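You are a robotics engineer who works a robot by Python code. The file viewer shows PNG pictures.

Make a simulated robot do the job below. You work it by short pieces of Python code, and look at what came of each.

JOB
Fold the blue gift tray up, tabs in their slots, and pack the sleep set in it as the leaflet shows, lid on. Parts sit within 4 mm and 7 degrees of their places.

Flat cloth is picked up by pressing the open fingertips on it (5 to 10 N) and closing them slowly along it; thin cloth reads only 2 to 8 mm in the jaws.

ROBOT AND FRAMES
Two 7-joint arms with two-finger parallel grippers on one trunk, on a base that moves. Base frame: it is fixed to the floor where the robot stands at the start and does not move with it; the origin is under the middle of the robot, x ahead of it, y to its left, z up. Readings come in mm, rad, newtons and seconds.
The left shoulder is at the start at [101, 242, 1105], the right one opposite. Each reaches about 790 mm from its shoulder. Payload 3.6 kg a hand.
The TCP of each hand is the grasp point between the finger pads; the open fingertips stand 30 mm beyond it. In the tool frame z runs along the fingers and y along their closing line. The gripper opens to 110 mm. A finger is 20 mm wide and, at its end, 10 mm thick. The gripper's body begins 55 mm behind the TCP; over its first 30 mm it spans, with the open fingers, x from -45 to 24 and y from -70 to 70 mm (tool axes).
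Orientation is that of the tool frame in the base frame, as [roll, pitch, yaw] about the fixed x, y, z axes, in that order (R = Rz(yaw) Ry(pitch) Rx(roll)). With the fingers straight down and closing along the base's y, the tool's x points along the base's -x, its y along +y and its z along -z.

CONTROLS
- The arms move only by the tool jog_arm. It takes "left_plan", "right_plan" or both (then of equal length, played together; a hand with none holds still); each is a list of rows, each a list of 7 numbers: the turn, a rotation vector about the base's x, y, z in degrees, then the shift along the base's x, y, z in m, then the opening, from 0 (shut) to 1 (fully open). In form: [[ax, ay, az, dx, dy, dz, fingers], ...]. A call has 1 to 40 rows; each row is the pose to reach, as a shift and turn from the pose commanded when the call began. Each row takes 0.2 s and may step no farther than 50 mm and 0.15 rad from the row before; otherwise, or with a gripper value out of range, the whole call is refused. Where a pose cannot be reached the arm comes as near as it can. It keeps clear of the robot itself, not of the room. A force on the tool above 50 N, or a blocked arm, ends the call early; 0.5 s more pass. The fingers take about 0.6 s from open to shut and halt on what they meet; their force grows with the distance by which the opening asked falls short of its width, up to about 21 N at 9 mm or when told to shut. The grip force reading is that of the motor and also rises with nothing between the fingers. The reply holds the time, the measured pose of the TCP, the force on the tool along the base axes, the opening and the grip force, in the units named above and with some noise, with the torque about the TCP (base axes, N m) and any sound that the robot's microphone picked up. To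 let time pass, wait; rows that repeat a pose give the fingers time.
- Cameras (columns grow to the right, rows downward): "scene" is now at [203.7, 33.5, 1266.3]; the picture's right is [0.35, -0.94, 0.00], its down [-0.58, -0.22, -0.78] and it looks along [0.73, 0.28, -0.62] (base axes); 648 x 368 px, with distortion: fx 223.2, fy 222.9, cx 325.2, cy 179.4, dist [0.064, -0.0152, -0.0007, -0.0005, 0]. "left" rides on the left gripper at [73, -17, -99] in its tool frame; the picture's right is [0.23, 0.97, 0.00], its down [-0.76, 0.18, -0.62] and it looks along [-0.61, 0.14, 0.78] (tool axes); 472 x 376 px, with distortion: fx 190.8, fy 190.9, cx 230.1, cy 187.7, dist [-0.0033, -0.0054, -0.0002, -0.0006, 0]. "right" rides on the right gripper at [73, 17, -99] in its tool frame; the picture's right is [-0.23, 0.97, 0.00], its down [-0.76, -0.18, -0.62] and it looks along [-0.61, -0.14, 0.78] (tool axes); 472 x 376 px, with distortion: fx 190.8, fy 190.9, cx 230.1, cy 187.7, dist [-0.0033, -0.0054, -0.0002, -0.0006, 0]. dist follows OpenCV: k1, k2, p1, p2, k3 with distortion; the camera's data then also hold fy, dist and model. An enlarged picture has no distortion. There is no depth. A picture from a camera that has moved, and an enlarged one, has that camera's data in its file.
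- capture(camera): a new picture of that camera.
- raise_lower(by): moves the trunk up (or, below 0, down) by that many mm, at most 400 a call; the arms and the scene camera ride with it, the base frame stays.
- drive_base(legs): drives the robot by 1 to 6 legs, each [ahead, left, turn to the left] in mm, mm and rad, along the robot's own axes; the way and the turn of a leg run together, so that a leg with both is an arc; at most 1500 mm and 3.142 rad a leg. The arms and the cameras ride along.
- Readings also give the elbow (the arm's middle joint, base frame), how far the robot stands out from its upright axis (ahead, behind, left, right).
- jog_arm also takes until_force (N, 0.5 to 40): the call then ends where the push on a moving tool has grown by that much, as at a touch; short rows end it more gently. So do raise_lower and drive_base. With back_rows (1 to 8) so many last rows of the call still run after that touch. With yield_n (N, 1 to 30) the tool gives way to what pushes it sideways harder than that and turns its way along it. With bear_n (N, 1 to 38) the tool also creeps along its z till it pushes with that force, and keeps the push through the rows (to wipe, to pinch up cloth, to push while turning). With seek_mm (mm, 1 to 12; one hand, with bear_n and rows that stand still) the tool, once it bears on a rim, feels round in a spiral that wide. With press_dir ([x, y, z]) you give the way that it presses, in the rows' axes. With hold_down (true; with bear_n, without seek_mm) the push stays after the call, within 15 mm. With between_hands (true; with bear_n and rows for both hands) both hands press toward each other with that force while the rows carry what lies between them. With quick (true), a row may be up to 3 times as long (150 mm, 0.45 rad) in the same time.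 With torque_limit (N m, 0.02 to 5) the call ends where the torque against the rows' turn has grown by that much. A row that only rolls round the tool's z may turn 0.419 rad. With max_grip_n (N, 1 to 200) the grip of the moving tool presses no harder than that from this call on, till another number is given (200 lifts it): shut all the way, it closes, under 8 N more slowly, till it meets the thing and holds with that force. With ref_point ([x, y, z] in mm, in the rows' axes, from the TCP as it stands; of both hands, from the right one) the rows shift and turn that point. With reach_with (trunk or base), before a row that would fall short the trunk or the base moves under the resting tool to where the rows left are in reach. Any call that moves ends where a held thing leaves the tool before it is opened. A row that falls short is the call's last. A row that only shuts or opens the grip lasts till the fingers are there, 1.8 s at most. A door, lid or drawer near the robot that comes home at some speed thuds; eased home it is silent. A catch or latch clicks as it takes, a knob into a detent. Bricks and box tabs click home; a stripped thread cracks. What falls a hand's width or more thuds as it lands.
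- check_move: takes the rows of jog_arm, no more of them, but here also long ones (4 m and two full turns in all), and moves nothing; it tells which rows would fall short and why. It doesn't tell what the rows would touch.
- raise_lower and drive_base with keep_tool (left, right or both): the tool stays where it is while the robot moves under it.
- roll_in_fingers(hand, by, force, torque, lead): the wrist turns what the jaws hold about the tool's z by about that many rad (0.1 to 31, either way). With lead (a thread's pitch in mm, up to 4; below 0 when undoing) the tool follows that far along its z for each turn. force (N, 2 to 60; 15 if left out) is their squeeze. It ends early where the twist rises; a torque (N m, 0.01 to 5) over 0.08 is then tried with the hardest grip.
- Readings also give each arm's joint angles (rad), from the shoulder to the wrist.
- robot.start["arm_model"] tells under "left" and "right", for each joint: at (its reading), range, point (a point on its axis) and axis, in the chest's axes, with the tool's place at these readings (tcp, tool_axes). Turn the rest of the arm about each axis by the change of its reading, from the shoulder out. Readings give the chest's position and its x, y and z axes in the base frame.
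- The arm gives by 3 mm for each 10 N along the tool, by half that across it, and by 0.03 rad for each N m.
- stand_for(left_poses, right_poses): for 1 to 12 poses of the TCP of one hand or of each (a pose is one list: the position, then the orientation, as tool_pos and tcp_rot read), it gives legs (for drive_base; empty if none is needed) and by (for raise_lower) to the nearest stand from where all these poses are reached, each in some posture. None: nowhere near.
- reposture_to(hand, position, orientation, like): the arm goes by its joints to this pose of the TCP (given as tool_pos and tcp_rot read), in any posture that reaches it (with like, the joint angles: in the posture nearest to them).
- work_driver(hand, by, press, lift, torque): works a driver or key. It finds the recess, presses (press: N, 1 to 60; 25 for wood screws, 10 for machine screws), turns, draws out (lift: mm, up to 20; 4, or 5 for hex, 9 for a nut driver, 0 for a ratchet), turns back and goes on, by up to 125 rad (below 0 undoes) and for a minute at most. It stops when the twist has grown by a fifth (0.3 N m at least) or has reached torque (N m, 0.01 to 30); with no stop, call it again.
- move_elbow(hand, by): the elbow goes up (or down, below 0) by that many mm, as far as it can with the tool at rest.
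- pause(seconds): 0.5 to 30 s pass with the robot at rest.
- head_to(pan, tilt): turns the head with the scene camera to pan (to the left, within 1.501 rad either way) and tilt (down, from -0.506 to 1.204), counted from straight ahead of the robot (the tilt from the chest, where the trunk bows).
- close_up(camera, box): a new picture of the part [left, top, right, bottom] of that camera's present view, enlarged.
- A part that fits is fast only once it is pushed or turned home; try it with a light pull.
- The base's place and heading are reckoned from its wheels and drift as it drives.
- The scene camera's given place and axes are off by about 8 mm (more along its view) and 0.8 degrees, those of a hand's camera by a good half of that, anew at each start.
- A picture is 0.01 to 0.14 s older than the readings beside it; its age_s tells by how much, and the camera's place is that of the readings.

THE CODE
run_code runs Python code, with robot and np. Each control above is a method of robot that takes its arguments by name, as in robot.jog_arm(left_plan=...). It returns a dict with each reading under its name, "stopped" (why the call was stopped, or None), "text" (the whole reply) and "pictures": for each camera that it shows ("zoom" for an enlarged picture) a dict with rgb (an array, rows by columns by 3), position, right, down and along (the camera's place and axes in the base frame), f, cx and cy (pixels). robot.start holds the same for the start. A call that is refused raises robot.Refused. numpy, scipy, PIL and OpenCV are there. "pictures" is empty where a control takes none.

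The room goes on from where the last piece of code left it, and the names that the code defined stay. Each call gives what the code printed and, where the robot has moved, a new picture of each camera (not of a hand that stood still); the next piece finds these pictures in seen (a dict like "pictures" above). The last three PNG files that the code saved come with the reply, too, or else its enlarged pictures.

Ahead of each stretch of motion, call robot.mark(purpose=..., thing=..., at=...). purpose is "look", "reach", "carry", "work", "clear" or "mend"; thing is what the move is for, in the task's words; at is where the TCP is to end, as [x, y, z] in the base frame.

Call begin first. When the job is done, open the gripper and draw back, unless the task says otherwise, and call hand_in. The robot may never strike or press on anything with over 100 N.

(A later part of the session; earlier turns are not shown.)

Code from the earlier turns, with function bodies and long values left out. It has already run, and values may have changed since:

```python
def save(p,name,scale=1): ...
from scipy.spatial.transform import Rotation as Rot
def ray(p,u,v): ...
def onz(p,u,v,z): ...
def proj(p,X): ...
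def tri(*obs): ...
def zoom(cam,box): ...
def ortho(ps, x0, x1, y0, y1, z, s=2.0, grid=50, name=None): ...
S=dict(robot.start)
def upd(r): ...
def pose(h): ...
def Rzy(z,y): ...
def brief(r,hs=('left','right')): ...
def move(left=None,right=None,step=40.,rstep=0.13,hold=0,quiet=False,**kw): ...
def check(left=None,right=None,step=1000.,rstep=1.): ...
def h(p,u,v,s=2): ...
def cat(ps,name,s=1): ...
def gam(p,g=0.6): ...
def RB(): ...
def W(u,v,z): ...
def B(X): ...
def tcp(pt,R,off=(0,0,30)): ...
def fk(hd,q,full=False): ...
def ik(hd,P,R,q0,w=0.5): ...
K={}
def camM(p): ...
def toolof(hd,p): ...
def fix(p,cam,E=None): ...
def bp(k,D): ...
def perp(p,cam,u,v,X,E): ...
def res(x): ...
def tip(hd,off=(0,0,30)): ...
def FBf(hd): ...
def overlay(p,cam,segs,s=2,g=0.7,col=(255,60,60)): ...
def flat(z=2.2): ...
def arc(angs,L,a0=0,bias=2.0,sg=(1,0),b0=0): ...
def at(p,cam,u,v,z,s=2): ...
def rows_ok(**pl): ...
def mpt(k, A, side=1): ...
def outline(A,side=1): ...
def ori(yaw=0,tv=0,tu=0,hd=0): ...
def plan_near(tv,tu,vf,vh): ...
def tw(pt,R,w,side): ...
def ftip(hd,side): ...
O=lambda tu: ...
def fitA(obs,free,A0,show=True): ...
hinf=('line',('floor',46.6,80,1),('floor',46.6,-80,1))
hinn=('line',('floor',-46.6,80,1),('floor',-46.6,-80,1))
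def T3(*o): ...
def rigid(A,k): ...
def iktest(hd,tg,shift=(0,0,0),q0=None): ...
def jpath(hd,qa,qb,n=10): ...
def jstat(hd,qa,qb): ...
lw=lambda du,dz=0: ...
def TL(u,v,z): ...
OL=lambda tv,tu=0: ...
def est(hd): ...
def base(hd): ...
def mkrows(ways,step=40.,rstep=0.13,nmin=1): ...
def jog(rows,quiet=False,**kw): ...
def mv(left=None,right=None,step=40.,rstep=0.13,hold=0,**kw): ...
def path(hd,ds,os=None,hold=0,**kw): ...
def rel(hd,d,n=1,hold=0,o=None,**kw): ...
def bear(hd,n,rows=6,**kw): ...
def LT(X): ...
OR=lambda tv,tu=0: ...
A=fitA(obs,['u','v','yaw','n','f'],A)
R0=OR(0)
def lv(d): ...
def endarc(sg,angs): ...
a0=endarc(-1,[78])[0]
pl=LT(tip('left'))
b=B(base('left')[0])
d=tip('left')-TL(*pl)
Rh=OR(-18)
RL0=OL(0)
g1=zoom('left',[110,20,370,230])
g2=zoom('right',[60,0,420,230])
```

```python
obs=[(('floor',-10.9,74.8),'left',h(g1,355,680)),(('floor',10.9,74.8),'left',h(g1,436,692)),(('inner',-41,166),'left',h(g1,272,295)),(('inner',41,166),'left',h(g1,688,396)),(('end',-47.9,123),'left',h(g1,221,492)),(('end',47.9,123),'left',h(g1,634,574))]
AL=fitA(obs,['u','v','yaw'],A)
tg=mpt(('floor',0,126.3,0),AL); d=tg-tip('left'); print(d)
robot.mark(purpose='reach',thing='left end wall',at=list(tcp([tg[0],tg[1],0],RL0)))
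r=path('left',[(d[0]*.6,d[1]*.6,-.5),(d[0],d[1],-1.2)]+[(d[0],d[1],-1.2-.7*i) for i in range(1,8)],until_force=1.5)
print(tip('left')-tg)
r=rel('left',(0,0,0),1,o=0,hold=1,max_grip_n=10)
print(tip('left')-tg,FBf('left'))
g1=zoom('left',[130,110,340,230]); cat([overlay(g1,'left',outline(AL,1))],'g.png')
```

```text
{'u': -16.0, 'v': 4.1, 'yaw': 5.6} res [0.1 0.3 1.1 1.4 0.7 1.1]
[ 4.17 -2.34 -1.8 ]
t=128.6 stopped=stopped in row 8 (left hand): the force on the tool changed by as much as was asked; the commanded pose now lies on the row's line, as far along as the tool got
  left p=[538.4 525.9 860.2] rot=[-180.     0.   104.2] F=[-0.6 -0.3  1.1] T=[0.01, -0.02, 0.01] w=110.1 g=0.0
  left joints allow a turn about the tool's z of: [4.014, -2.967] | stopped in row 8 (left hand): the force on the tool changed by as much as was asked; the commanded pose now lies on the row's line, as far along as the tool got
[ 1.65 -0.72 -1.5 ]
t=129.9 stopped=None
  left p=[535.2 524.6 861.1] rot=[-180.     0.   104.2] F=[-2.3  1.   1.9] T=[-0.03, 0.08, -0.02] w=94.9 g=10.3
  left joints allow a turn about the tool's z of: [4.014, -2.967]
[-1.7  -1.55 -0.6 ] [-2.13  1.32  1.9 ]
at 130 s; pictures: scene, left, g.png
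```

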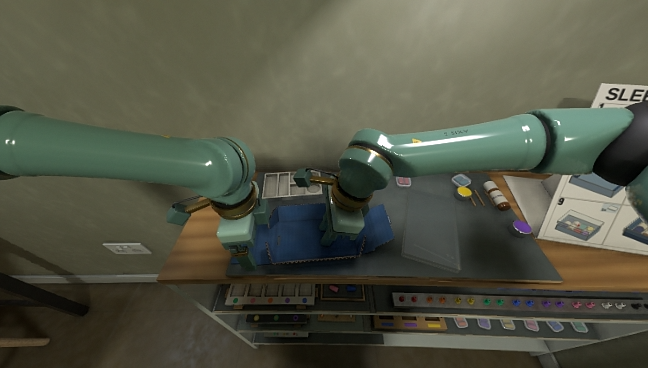

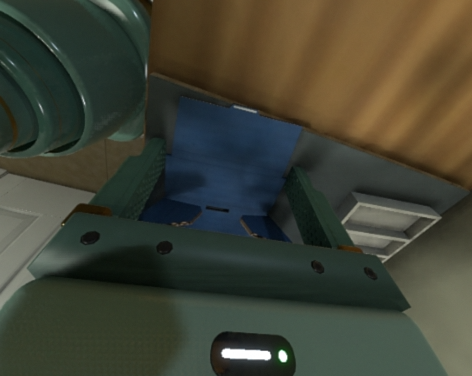

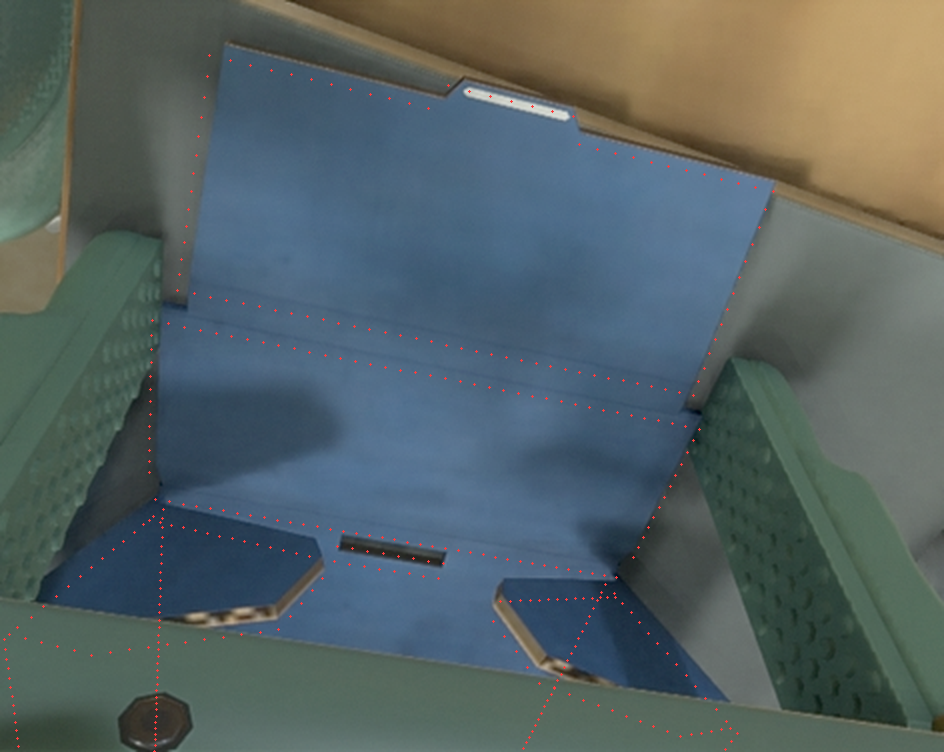

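```python
robot.mark(purpose='work',thing='left end wall: fold up',at=list(tcp(TL(0,92,36),RL0)))
r=path('left',endarc(1,[3,7,12,18,25,32,40,48,56,64,72,79,84]),hold=1)
print(LT(tip('left')),FBf('left'),FBf('right'))
A.update(wL=82,eLn=85,eLf=85)
g2=zoom('right',[60,0,420,230]); g1=zoom('scene',[225,200,345,285]); cat([overlay(g1,'scene',outline(A,0),1.5),overlay(g2,'right',outline(A,0))],'g.png')
```

```text
t=132.9 stopped=None
  left p=[544.6 493.4 896.8] rot=[-180.    -0.3  104.2] F=[-4.3  2.8 -0.3] T=[0.13, 0.07, -0.03] w=94.9 g=10.5
  left joints allow a turn about the tool's z of: [4.189, -3.142]
[ 0.99 93.9  36.8 ] [-3.86  3.38 -0.3 ] [-0.13 -1.6  25.5 ]
at 133 s; pictures: scene, left, g.png
```

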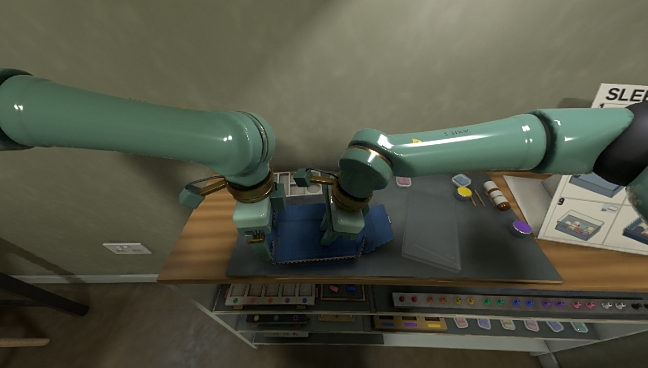

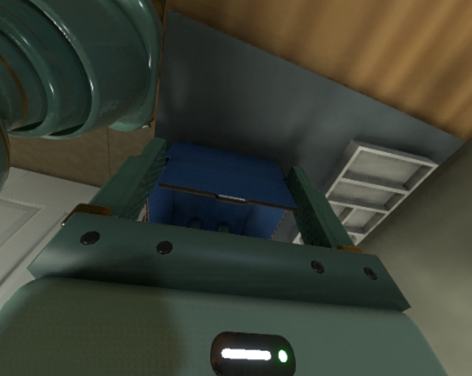

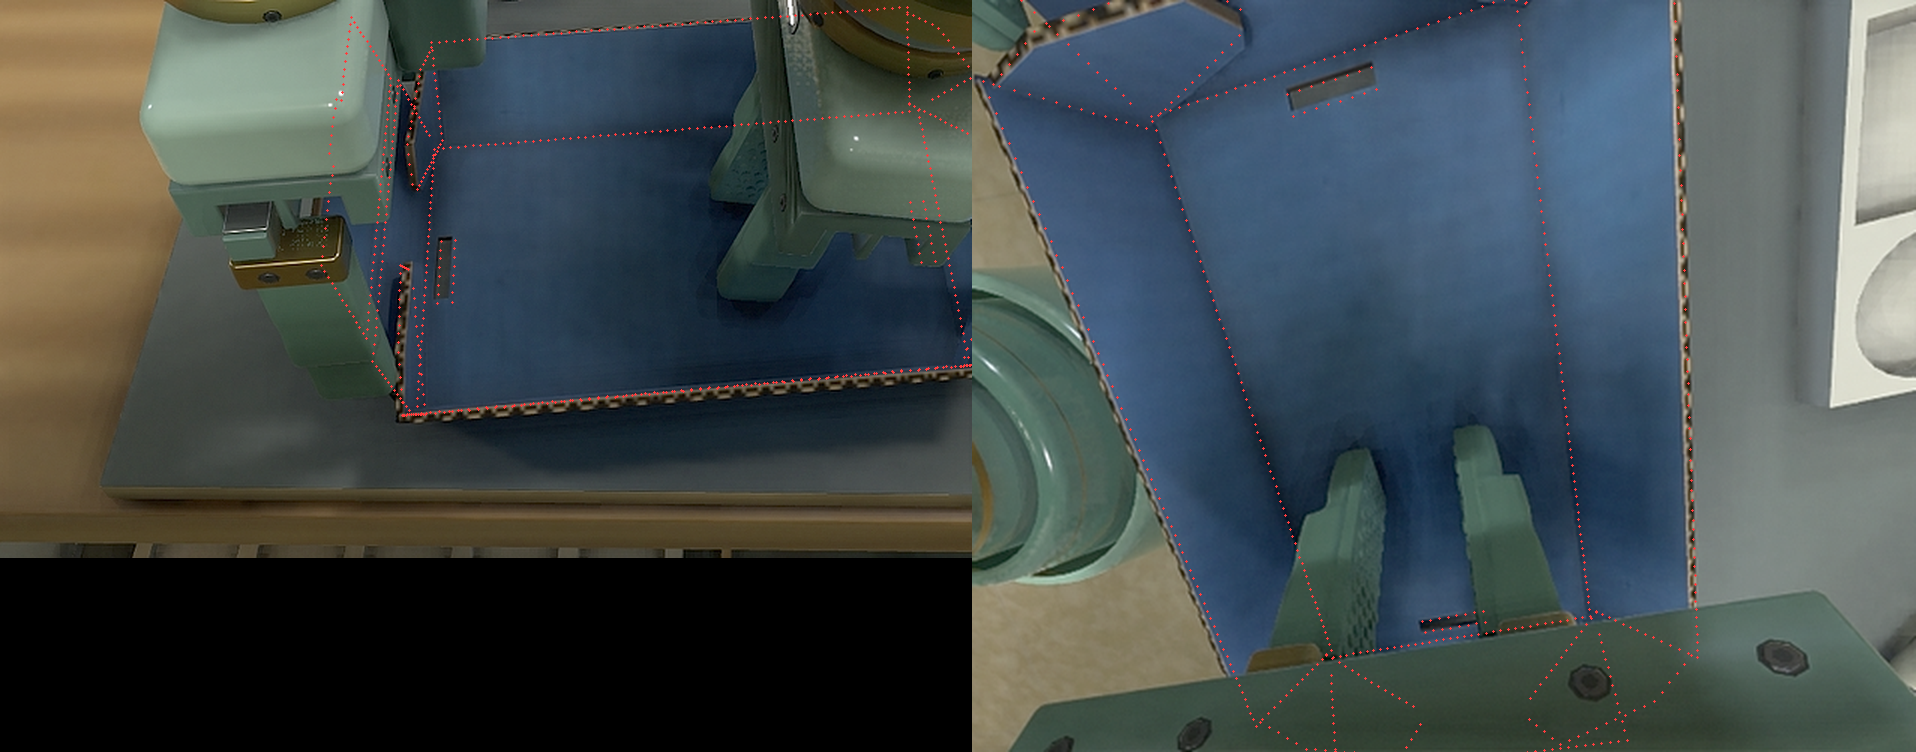

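```python
a0=endarc(1,[84])[0]
r=path('left',[d-a0+[-0.8,0,0] for d in endarc(1,[76,66,57,49])])
Rh=OR(-18)
ways=[(tcp(TL(-3,-22,30),Rh),Rh,28),tw(TL(-42,-26,50),Rh,40,-1),tw(TL(-72,-28,46),Rh,46,-1),tw(TL(-71,-28,18),Rh,46,-1),tw(TL(-49,-28,11),Rh,46,-1)]
robot.mark(purpose='work',thing='near long wall: hold it upright, and the floor down',at=list(ways[-1][0]))
r=mv(right=ways,step=[14,15,14,12,6])
r=bear('right',22,5)
print(LT(ftip('right',-1)),FBf('right'),FBf('left'))
A.update(wL=48,n=88,eLn=80,eRn=80,eLf=66)
g2=zoom('right',[60,0,420,230]); g1=zoom('scene',[225,195,405,285]); cat([overlay(g1,'scene',outline(A,0),1.6),overlay(g2,'right',outline(A,0))],'g.png')
```

```text
t=134.3 stopped=None
  left p=[540.7 511.8 887.8] rot=[179.8  -0.1 104.2] F=[ 1.9 -0.8 -0.3] T=[-0.02, -0.1, -0.02] w=94.9 g=10.4
  left joints allow a turn about the tool's z of: [4.014, -2.967]
t=137.5 stopped=None
  right p=[548.5 357.8 867.3] rot=[-179.5  -17.8  104. ] F=[-2.4 -0.2  2.8] T=[0.01, 0.06, 0.03] w=46.8 g=1.8
  right joints allow a turn about the tool's z of: [4.014, -2.618]
t=138.8 stopped=None
  right p=[548.7 359.3 865.3] rot=[179.1 -17.9 104.4] F=[-2.6 -2.8 23.7] T=[0.07, -0.47, -0.08] w=45.5 g=0.1
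  right joints allow a turn about the tool's z of: [4.014, -2.618]
[-49.74 -28.25   6.41] [-2.97 -2.4  23.7 ] [ 4.78  0.93 -1.7 ]
at 139 s; pictures: scene, right, left, g.png
```

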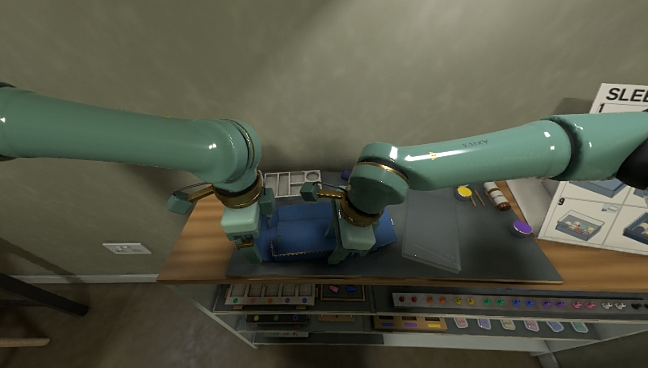

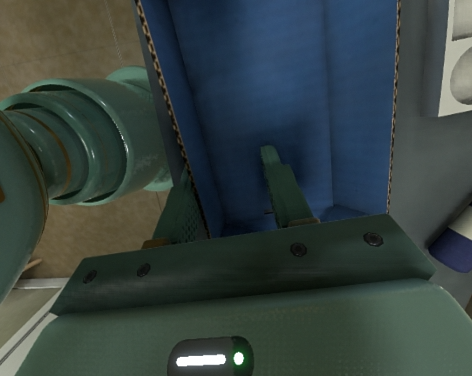

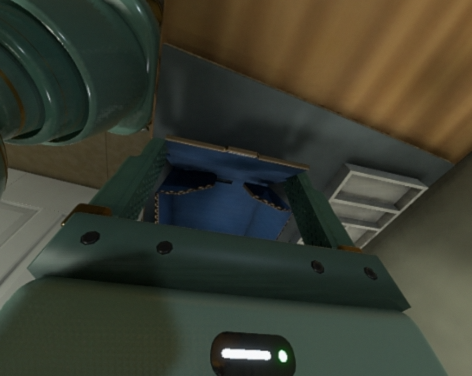

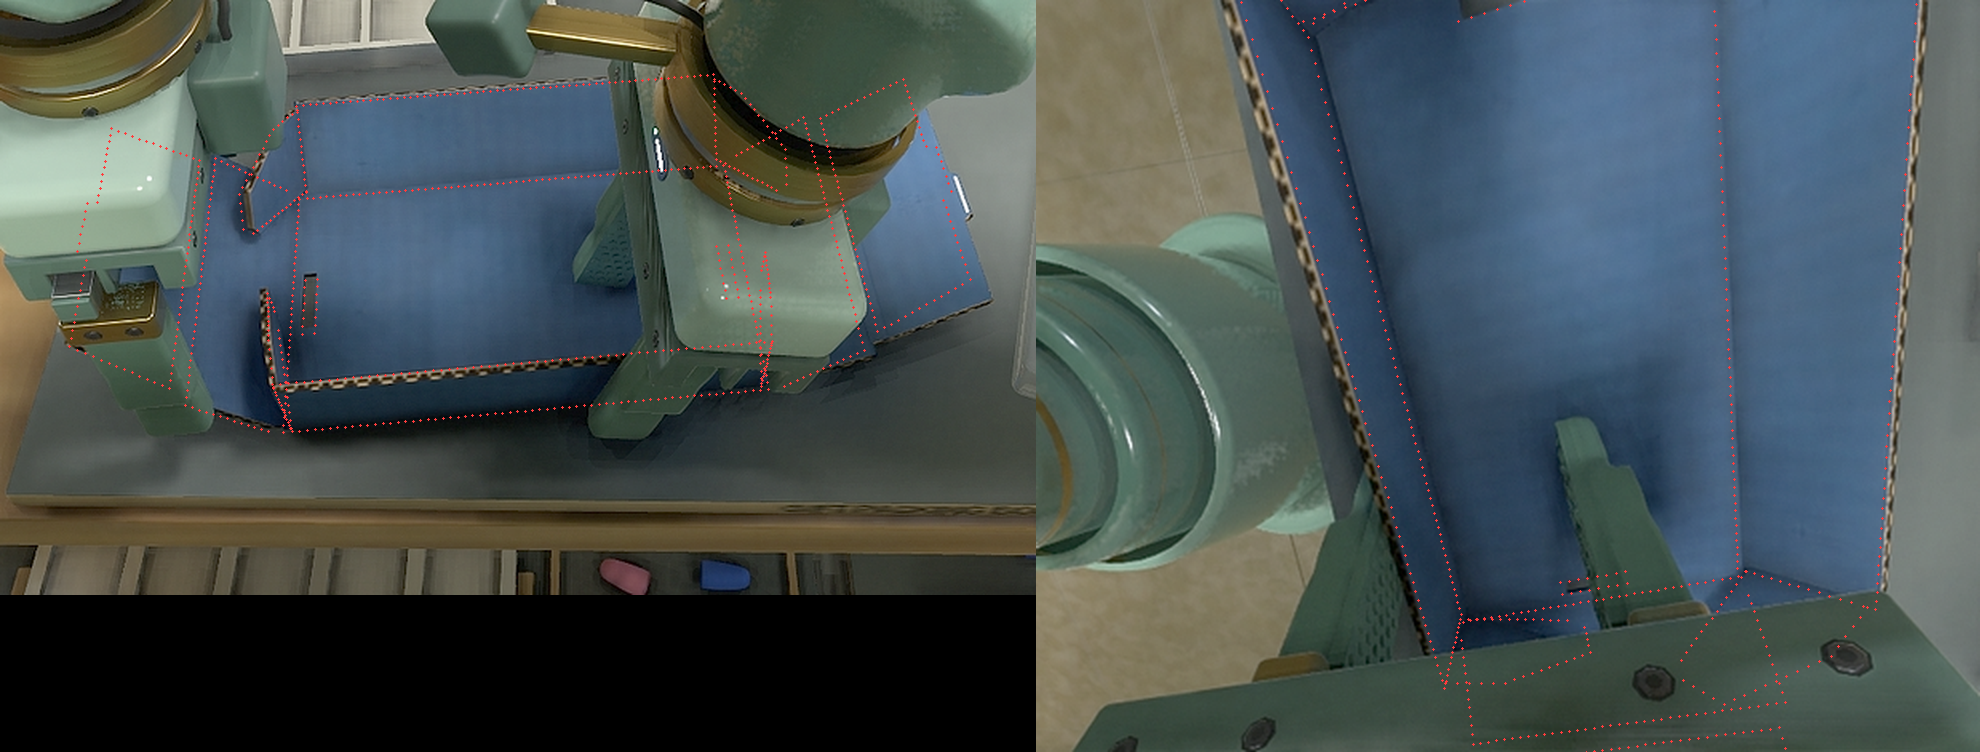

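```python
robot.mark(purpose='clear',thing='left end wall',at=list(pose('left')[0]))
r=rel('left',(0,0,0),1,o=110,hold=0,max_grip_n=200)
R25=OL(25)
ways=[(tcp(TL(4,110,50),OL(6,3)),OL(6,3),110),tw(TL(75,72,50),OL(15,9),110,1),tw(TL(74,42,28),OL(22,12),110,1),tw(TL(51,32,26),OL(25,12),110,1),(tcp(TL(-1,30,18),R25),R25,110),(tcp(TL(0,30,6.5),R25),R25,106)]
robot.mark(purpose='reach',thing='both long walls: hold them upright',at=list(ways[-1][0]))
r=mv(left=ways,step=[12,14,12,7,8,6],rstep=.07)
print(LT(tip('left')),FBf('right'),FBf('left'))
A.update(wL=38,wR=35,f=80,eLf=80,eRf=80)
g2=zoom('right',[60,0,420,230]); g1=zoom('left',[60,0,420,230]); cat([overlay(g1,'left',outline(A,0)),overlay(g2,'right',outline(A,0))],'g.png')
```

```text
t=140.8 stopped=None
  left p=[541.3 510.7 886.6] rot=[179.9  -0.1 104.2] F=[0.9 0.  0. ] T=[-0.01, 0.01, 0.03] w=110.2 g=0.1
  left joints allow a turn about the tool's z of: [4.014, -2.967]
t=144.8 stopped=None
  left p=[557.7 444.4 864.1] rot=[-179.9   25.1  104.1] F=[2.6 0.3 2. ] T=[0.01, -0.07, 0.04] w=106.6 g=1.8
  left joints allow a turn about the tool's z of: [3.316, -2.793]
[ 1.84 30.28  6.93] [-2.87 -1.71 21.2 ] [ 2.62 -0.07  2.  ]
at 145 s; pictures: scene, left, g.png
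```

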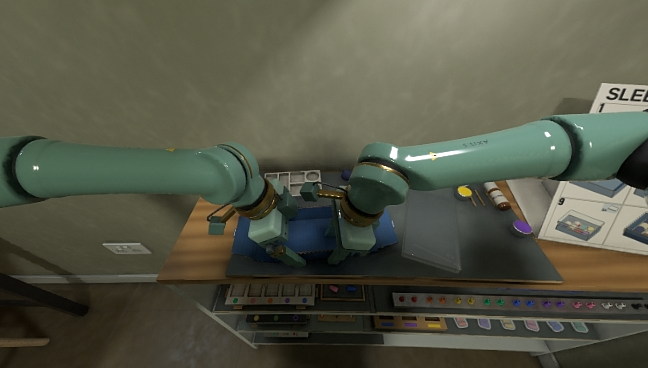

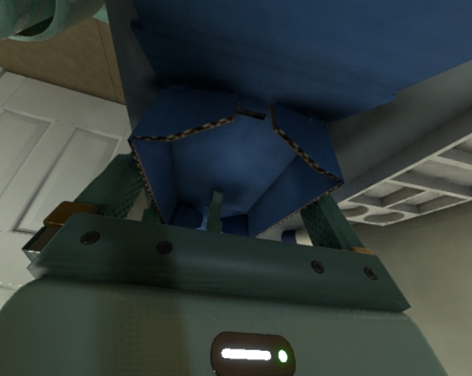

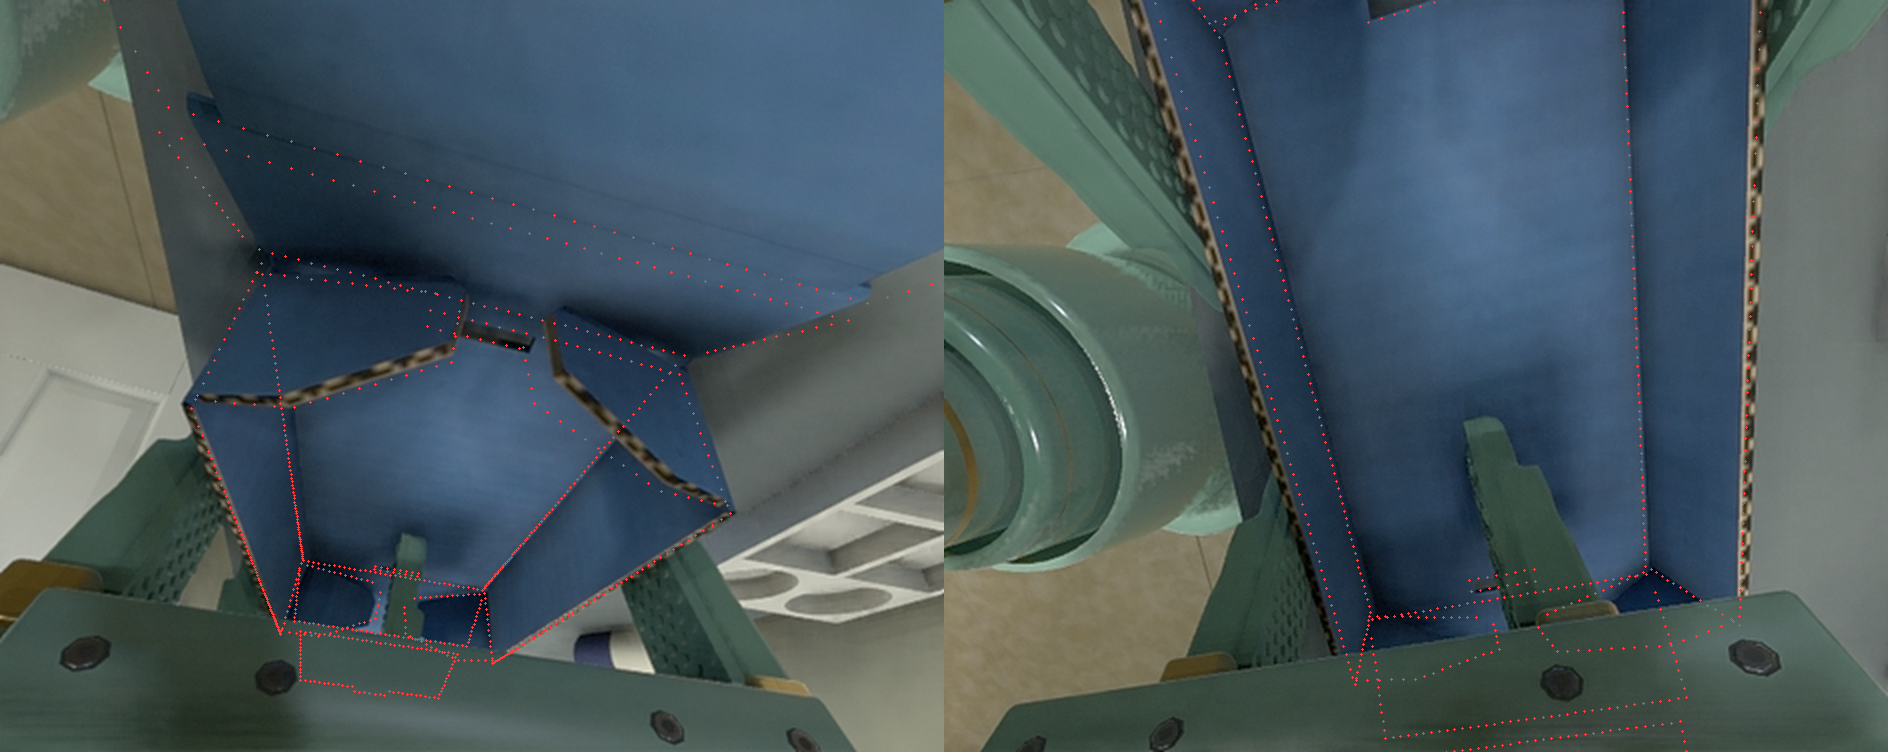

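```python
robot.mark(purpose='work',thing='both long walls: hold them upright',at=list(tcp(TL(0,30,5.5),R25)))
r=path('left',[(0,0,-.5),(-.3,0,-1),(-.5,0,-1),(-.5,0,-1),(-.5,0,-1)],os=[101,96,90,84,80],hold=1)
print(LT(tip('left')),LT(tip('left',(10,0,30))),FBf('left'))
A.update(wL=20,wR=20,f=90,n=90,eLf=75,eRf=70,eLn=75,eRn=70)
g2=zoom('scene',[310,195,420,275]); g1=zoom('left',[60,0,420,230]); cat([overlay(g1,'left',outline(A,0)),overlay(g2,'scene',outline(A,0),1.6)],'g.png')
```

```text
t=146.6 stopped=None
  left p=[557.8 444.4 864.1] rot=[179.7  25.1 104. ] F=[ 3.6 -0.2  5.6] T=[0.21, -0.2, 0.11] w=94.3 g=20.4
  left joints allow a turn about the tool's z of: [3.316, -2.793]
[ 2.13 30.26  6.93] [ 2.13 39.32  2.69] [ 3.53 -0.71  5.6 ]
at 147 s; pictures: scene, left, g.png
```

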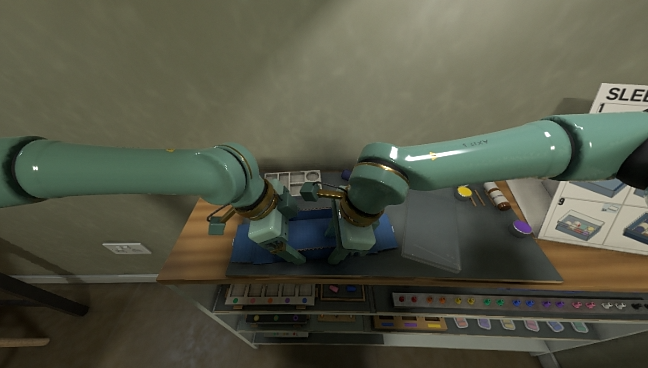

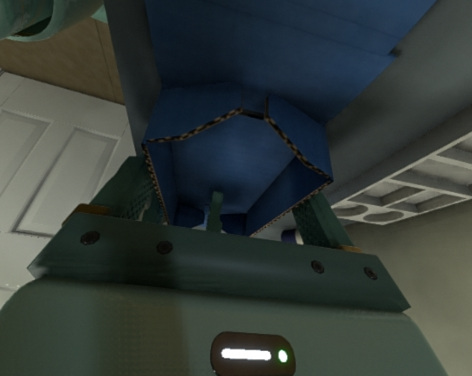

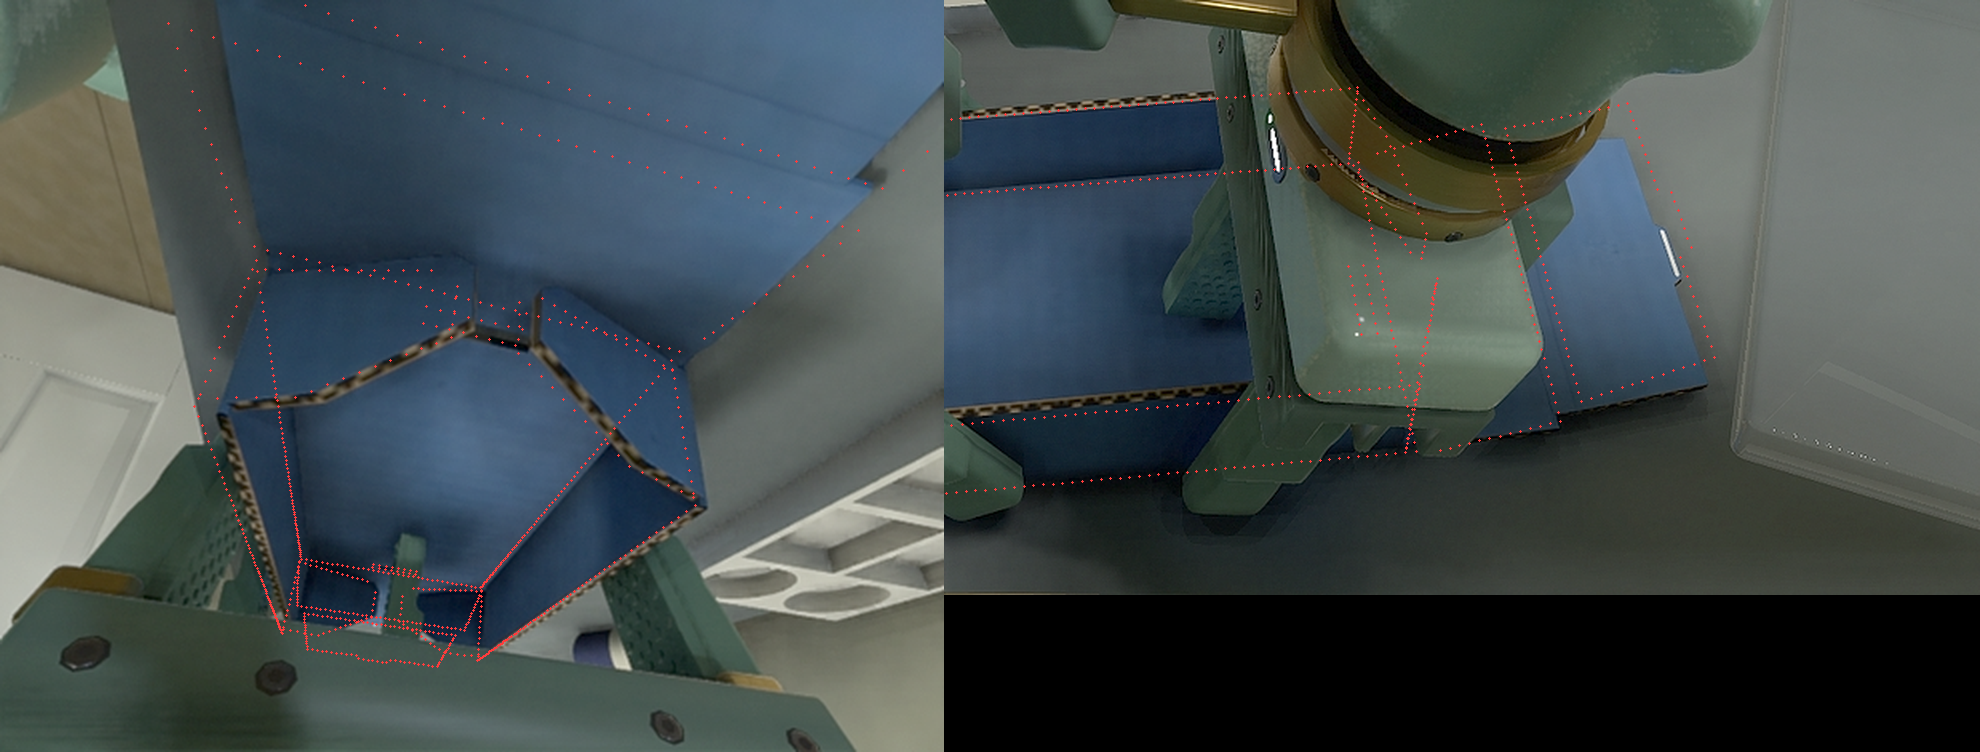

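```python
r=bear('left',14,5)
Rh=OR(-18); Rr=OR(-12)
ways=[tw(TL(-51,-30,30),Rh,48,-1),tw(TL(-48,-42,52),Rh,46,-1),(tcp(TL(-4,-105,54),OR(-14)),OR(-14),32),(tcp(TL(0,-118,38),Rr),Rr,30),(tcp(TL(0,-117,21),Rr),Rr,30),(tcp(TL(0,-89,21),Rr),Rr,30)]
robot.mark(purpose='work',thing='right ears: push in square',at=list(ways[-1][0]))
r=mv(right=ways,step=[14,14,22,12,9,6],hold=1)
print(LT(tip('right')),FBf('right'),FBf('left'))
A.update(wR=33,eRf=92,eRn=92)
g2=zoom('scene',[310,195,420,275]); g1=zoom('right',[110,40,370,250]); cat([overlay(g1,'right',outline(A,0)),overlay(g2,'scene',outline(A,0),1.6)],'g.png')
```

```text
t=148.0 stopped=None
  left p=[557.7 444.5 864. ] rot=[179.7  25.2 104. ] F=[ 4.2  0.6 12. ] T=[0.18, -0.24, 0.18] w=94.3 g=20.3
  left joints allow a turn about the tool's z of: [3.316, -2.793]
t=151.8 stopped=None
  right p=[588.4 307.2 876.9] rot=[-179.6  -11.6  103.8] F=[-0.3 -0.1 -0.3] T=[0.03, 0.0, -0.01] w=30.6 g=0.1
  right joints allow a turn about the tool's z of: [4.189, -2.269]
[ -1.65 -91.5   17.52] [-0.31 -0.06 -0.3 ] [ 1.57  1.09 13.3 ]
at 152 s; pictures: scene, right, g.png
```

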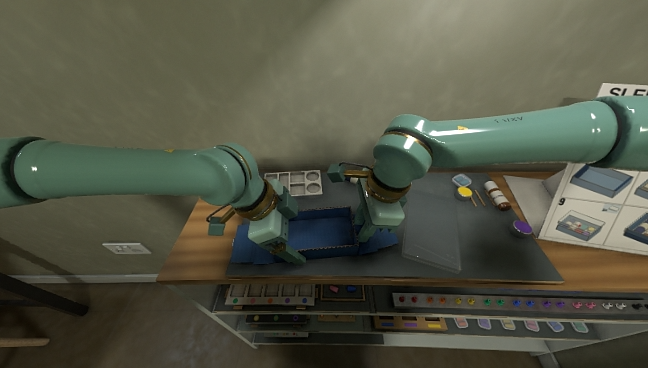

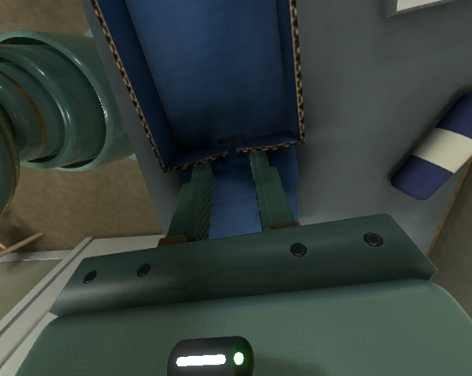

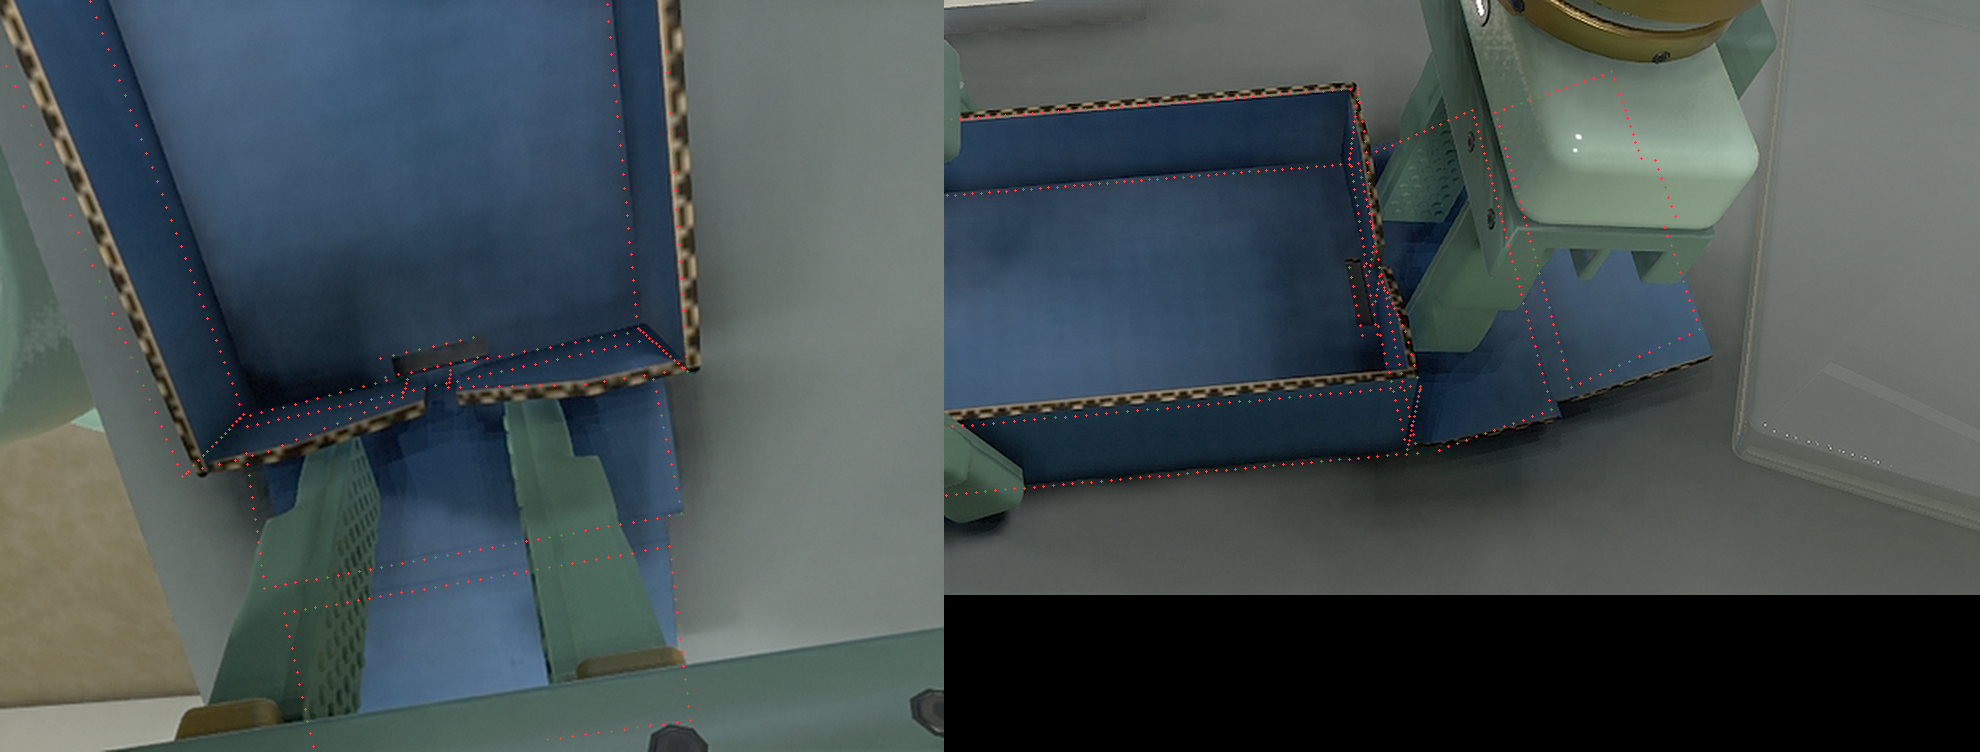

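```python
obs=[(('floor',-10.9,-74.8),'right',h(g1,392,357)),(('floor',10.9,-74.8),'right',h(g1,485,339)),(('wall',85.1,-80.6,0),'right',h(g1,694,369)),(('wall',-85.1,-80.6,0),'right',h(g1,201,471)),(hinn,'right',h(g1,106,10)),(hinf,'right',h(g1,613,10)),(('end',47.9,-123),'right',h(g1,684,511)),
(('inner',-41,-166),'scene',h(g2,1712-944,354,1.6)),(('end',-47.9,-123),'scene',h(g2,1560-944,414,1.6)),(('wall',85.1,-80.6,0),'scene',h(g2,1354-944,86,1.6)),(('wall',-85.1,-80.6,0),'scene',h(g2,1415-944,375,1.6)),(('floor',-10.9,-74.8),'scene',h(g2,1356-944,326,1.6))]
A=fitA(obs,['u','v','yaw','n','f','wR'],A)
def EP(sg,s,z,u=0): return TL(u,sg*(83.6+s),z)
def OE(sg,t,yaw=0): return ori(yaw,sg*t,0,A['yaw'])
# pose from the inner finger's back edge (kind 'b') or pad edge (kind 'p'); inner finger is +y for the right end, -y for the left end
def ew(sg,s,z,t,w,kind='b',u=0):
    R=OE(sg,t); return (tcp(EP(sg,s,z,u),R,(0,-sg*(w/2+(10 if kind=='b' else 0)),30)),R,w)
def onflap(r,b): t=np.radians(b); return (r*np.cos(t)+1.4*np.sin(t),r*np.sin(t)-1.4*np.cos(t)+1.7)
print([np.round(onflap(rr,A['wR']),1) for rr in(66,82.4,86)],EP(-1,95,0,20))
```

```text
{'u': -14.4, 'v': 3.3, 'yaw': 5.8, 'n': 91.6, 'f': 92.0, 'wR': 17.2} res [0.7 1.  0.3 0.4 0.4 1.7 0.3 0.3 0.4 0.8 0.7 1.1]
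[array([63.5, 19.9]), array([79.1, 24.7]), array([82.6, 25.8])] [  23.63 -172.39    0.  ]
at 152 s; pictures: none, as the robot has not moved
```

```python
UO=21
def ramp(b,t,e=14): 
    s_,z_=onflap(82.4,b); return s_-e*np.sin(np.radians(t)), z_-e*np.cos(np.radians(t))
Rm=ori(-45,-20,0,A['yaw'])
s0,z0=ramp(A['wR'],30,13.5)
ways=[(tcp(TL(0,-96,50),OR(-12)),OR(-12),24),(tcp(TL(12,-150,58),Rm),Rm,8),ew(-1,94,42,30,0,u=UO),ew(-1,s0+8,z0+9,30,0,u=UO),ew(-1,s0+1.5,z0+.5,30,0,u=UO)]
robot.mark(purpose='reach',thing='right end flap',at=list(ways[-1][0]))
r=mv(right=ways,step=[14,25,25,10,6],rstep=.13)
print(LT(tip('right',(0,10,30))),(s0,z0),FBf('right'),FBf('left'),S['right_joint angles'])
A.update(eRf=80,eRn=80)
g2=zoom('scene',[310,195,420,275]); g1=zoom('right',[150,60,410,230]); cat([overlay(g1,'right',outline(A,0)),overlay(g2,'scene',outline(A,0),1.6)],'g.png')
```

```text
t=156.6 stopped=None
  right p=[632.7 231.9 862.9] rot=[ 150.2   -0.2 -166.1] F=[ 0.3  0.6 -0.6] T=[-0.01, 0.02, 0.0] w=0.0 g=16.7
  right joints allow a turn about the tool's z of: [5.585, -0.175]
[  20.83 -158.03   11.85] (np.float64(72.38389689164094), np.float64(13.02053143460802)) [ 0.38  0.55 -0.6 ] [ 0.86  1.8  13.7 ] [1.812, 0.923, -1.829, 1.93, -1.574, 1.101, -2.676]
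at 157 s; pictures: scene, right, g.png
```

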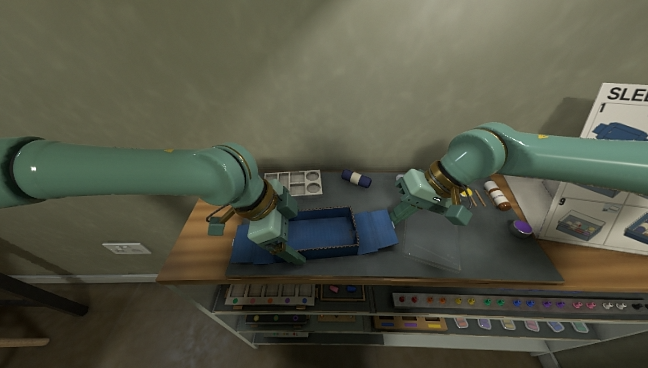

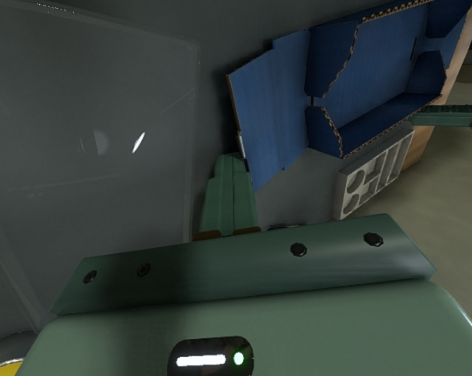

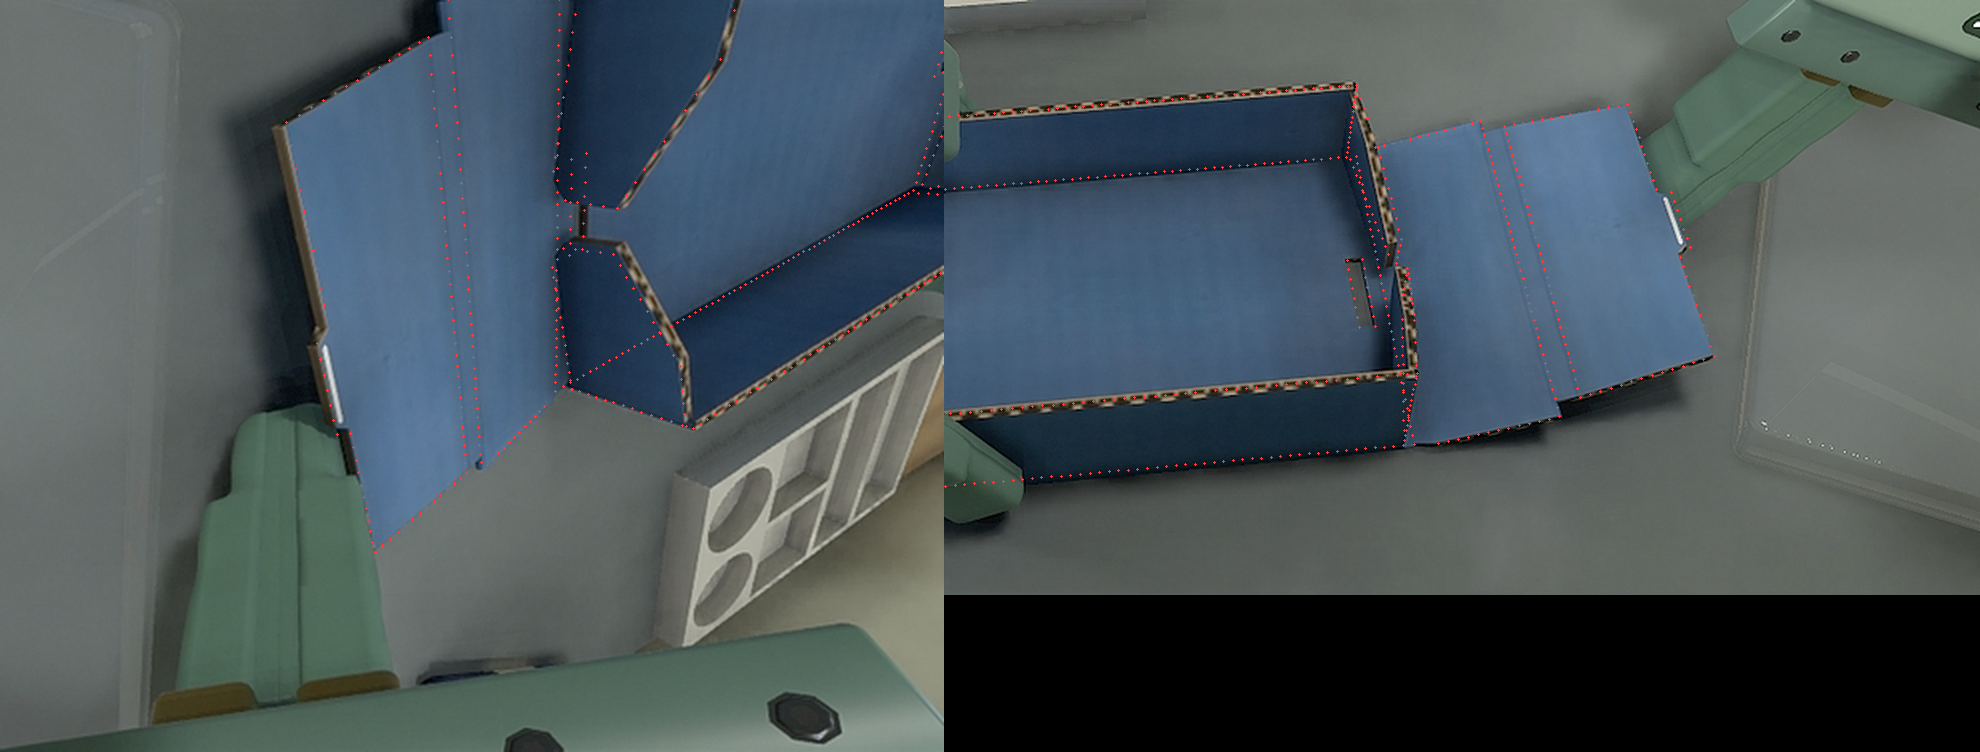

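```python
K['r_lid2']=zoom('right',[0,0,230,240]); K['r_lid3']=zoom('right',[150,0,230,70])
ways=[]
for b in[22,28,35,43,51,59]:
    ways.append(ew(-1,*ramp(b,30,14),30,0,u=UO))
for b,t in[(67,28),(75,25),(83,22),(90,19)]:
    ways.append(ew(-1,*onflap(69,b),t,0,u=UO))
robot.mark(purpose='work',thing='right end wall: raise it',at=list(ways[-1][0]))
r=mv(right=ways,step=12.5,hold=1)
print(LT(tip('right',(0,10,30))),FBf('right'),FBf('left'))
A.update(wR=89,eRf=90,eRn=90)
g2=zoom('scene',[310,185,420,275]); g1=zoom('right',[150,20,410,230]); cat([overlay(g1,'right',outline(A,0)),overlay(g2,'scene',outline(A,0),1.6)],'g.png')
```

```text
t=159.5 stopped=None
  right p=[615.3 306.5 923.9] rot=[ 161.1    0.4 -166.1] F=[ 0.1 -0.9 -0.4] T=[-0.03, -0.02, 0.01] w=0.0 g=16.9
  right joints allow a turn about the tool's z of: [5.411, -0.524]
[ 22.23 -85.84  68.77] [-0.03 -0.91 -0.4 ] [ 1.13 -0.57 14.4 ]
at 160 s; pictures: scene, right, g.png
```

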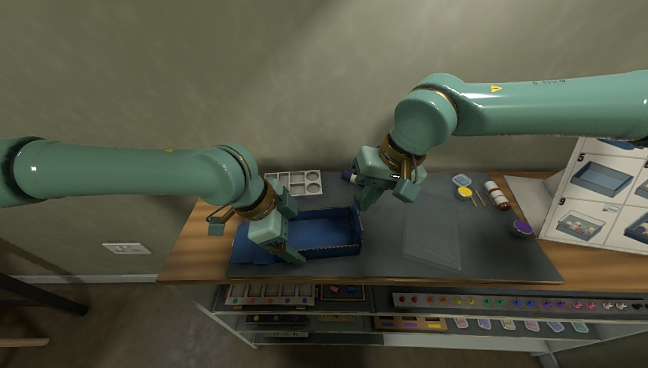

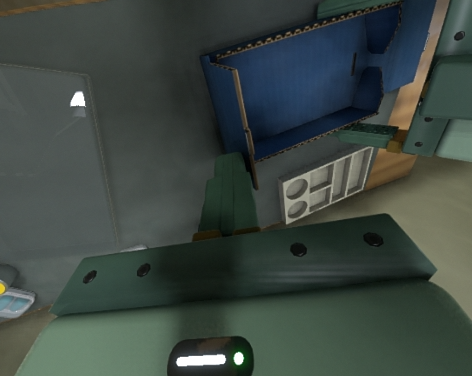

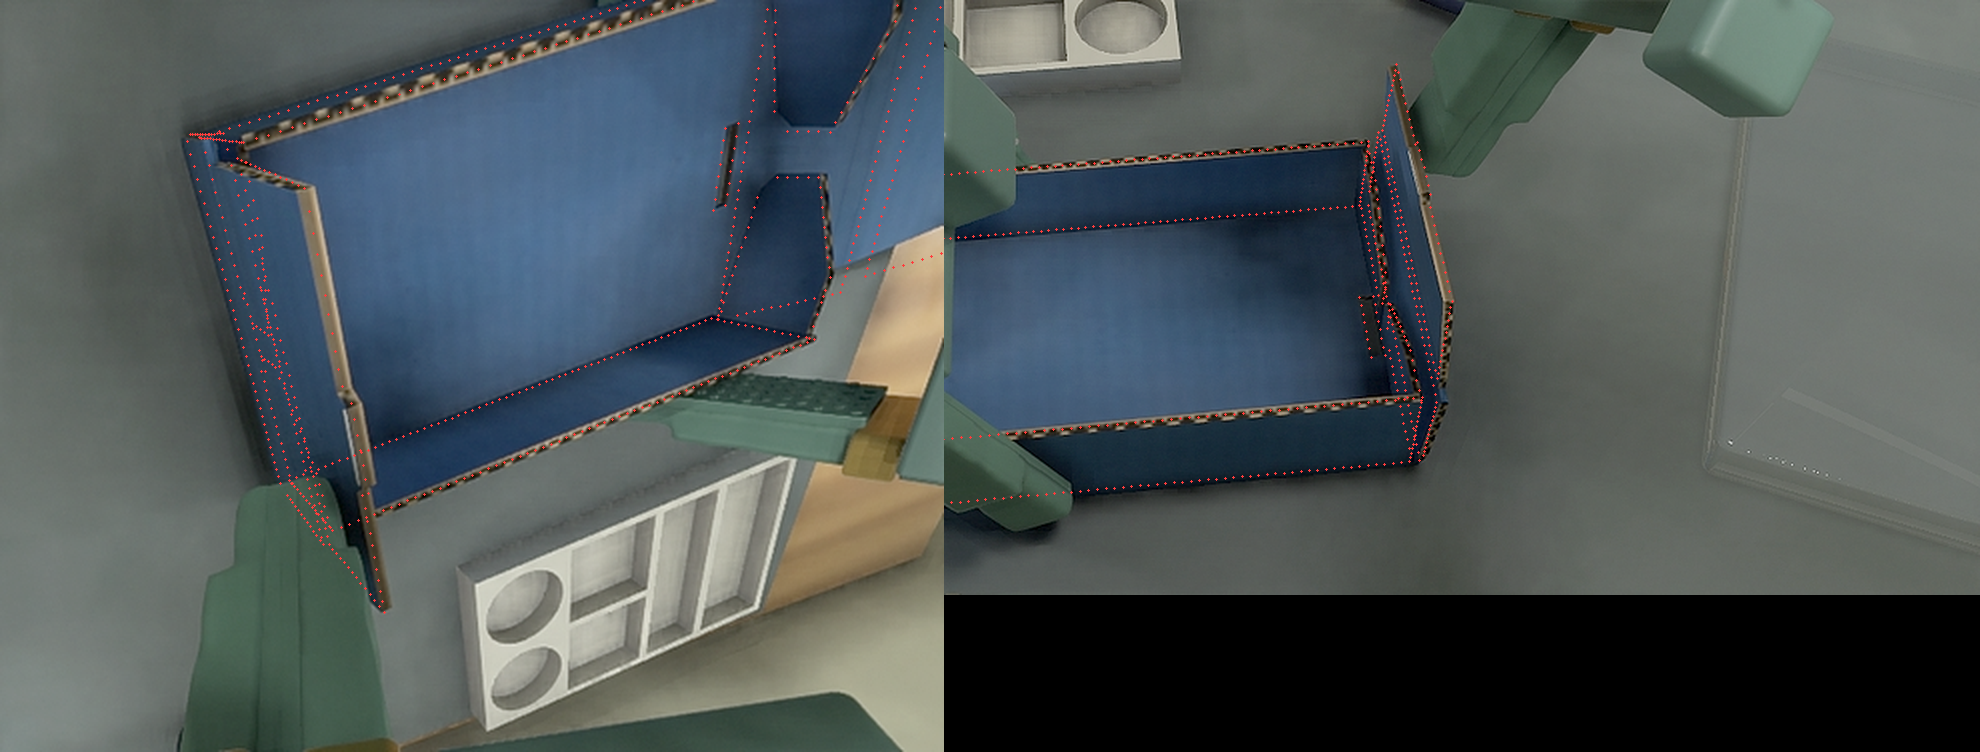

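```python
def over(g,rho): t=np.radians(g); return (-0.5-rho*np.sin(t)+1.4*np.cos(t),41.1+rho*np.cos(t)+1.4*np.sin(t))
ways=[ew(-1,*over(g,rho),t,w,u=UO) for g,rho,t,w in[(12,28,16,1),(26,28.5,12,7),(40,29.5,8,15),(55,31,4,24),(70,33.5,1,32),(85,36,0,34)]]
robot.mark(purpose='work',thing='right end wall: roll it over the ears',at=list(ways[-1][0]))
r=mv(right=ways,step=5,hold=2)
print(LT(ftip('right',1)),LT(ftip('right',-1)),FBf('right'),FBf('left'))
A.update(wR=91,sR=83,iR=0)
g2=zoom('scene',[310,185,420,275]); g1=zoom('right',[150,20,410,230]); cat([overlay(g1,'right',outline(A,0)),overlay(g2,'scene',outline(A,0),1.6)],'g.png')
```

```text
t=163.3 stopped=None
  right p=[608.1 336.4 905.1] rot=[ 180.    -0.1 -166.2] F=[-0.3 -0.2  1.2] T=[0.09, 0.01, -0.03] w=33.7 g=0.4
  right joints allow a turn about the tool's z of: [5.76, -0.698]
[ 22.27 -57.41  45.11] [ 22.14 -91.11  45.09] [-0.33 -0.16  1.2 ] [ 0.86  0.38 12.3 ]
at 163 s; pictures: scene, right, g.png
```

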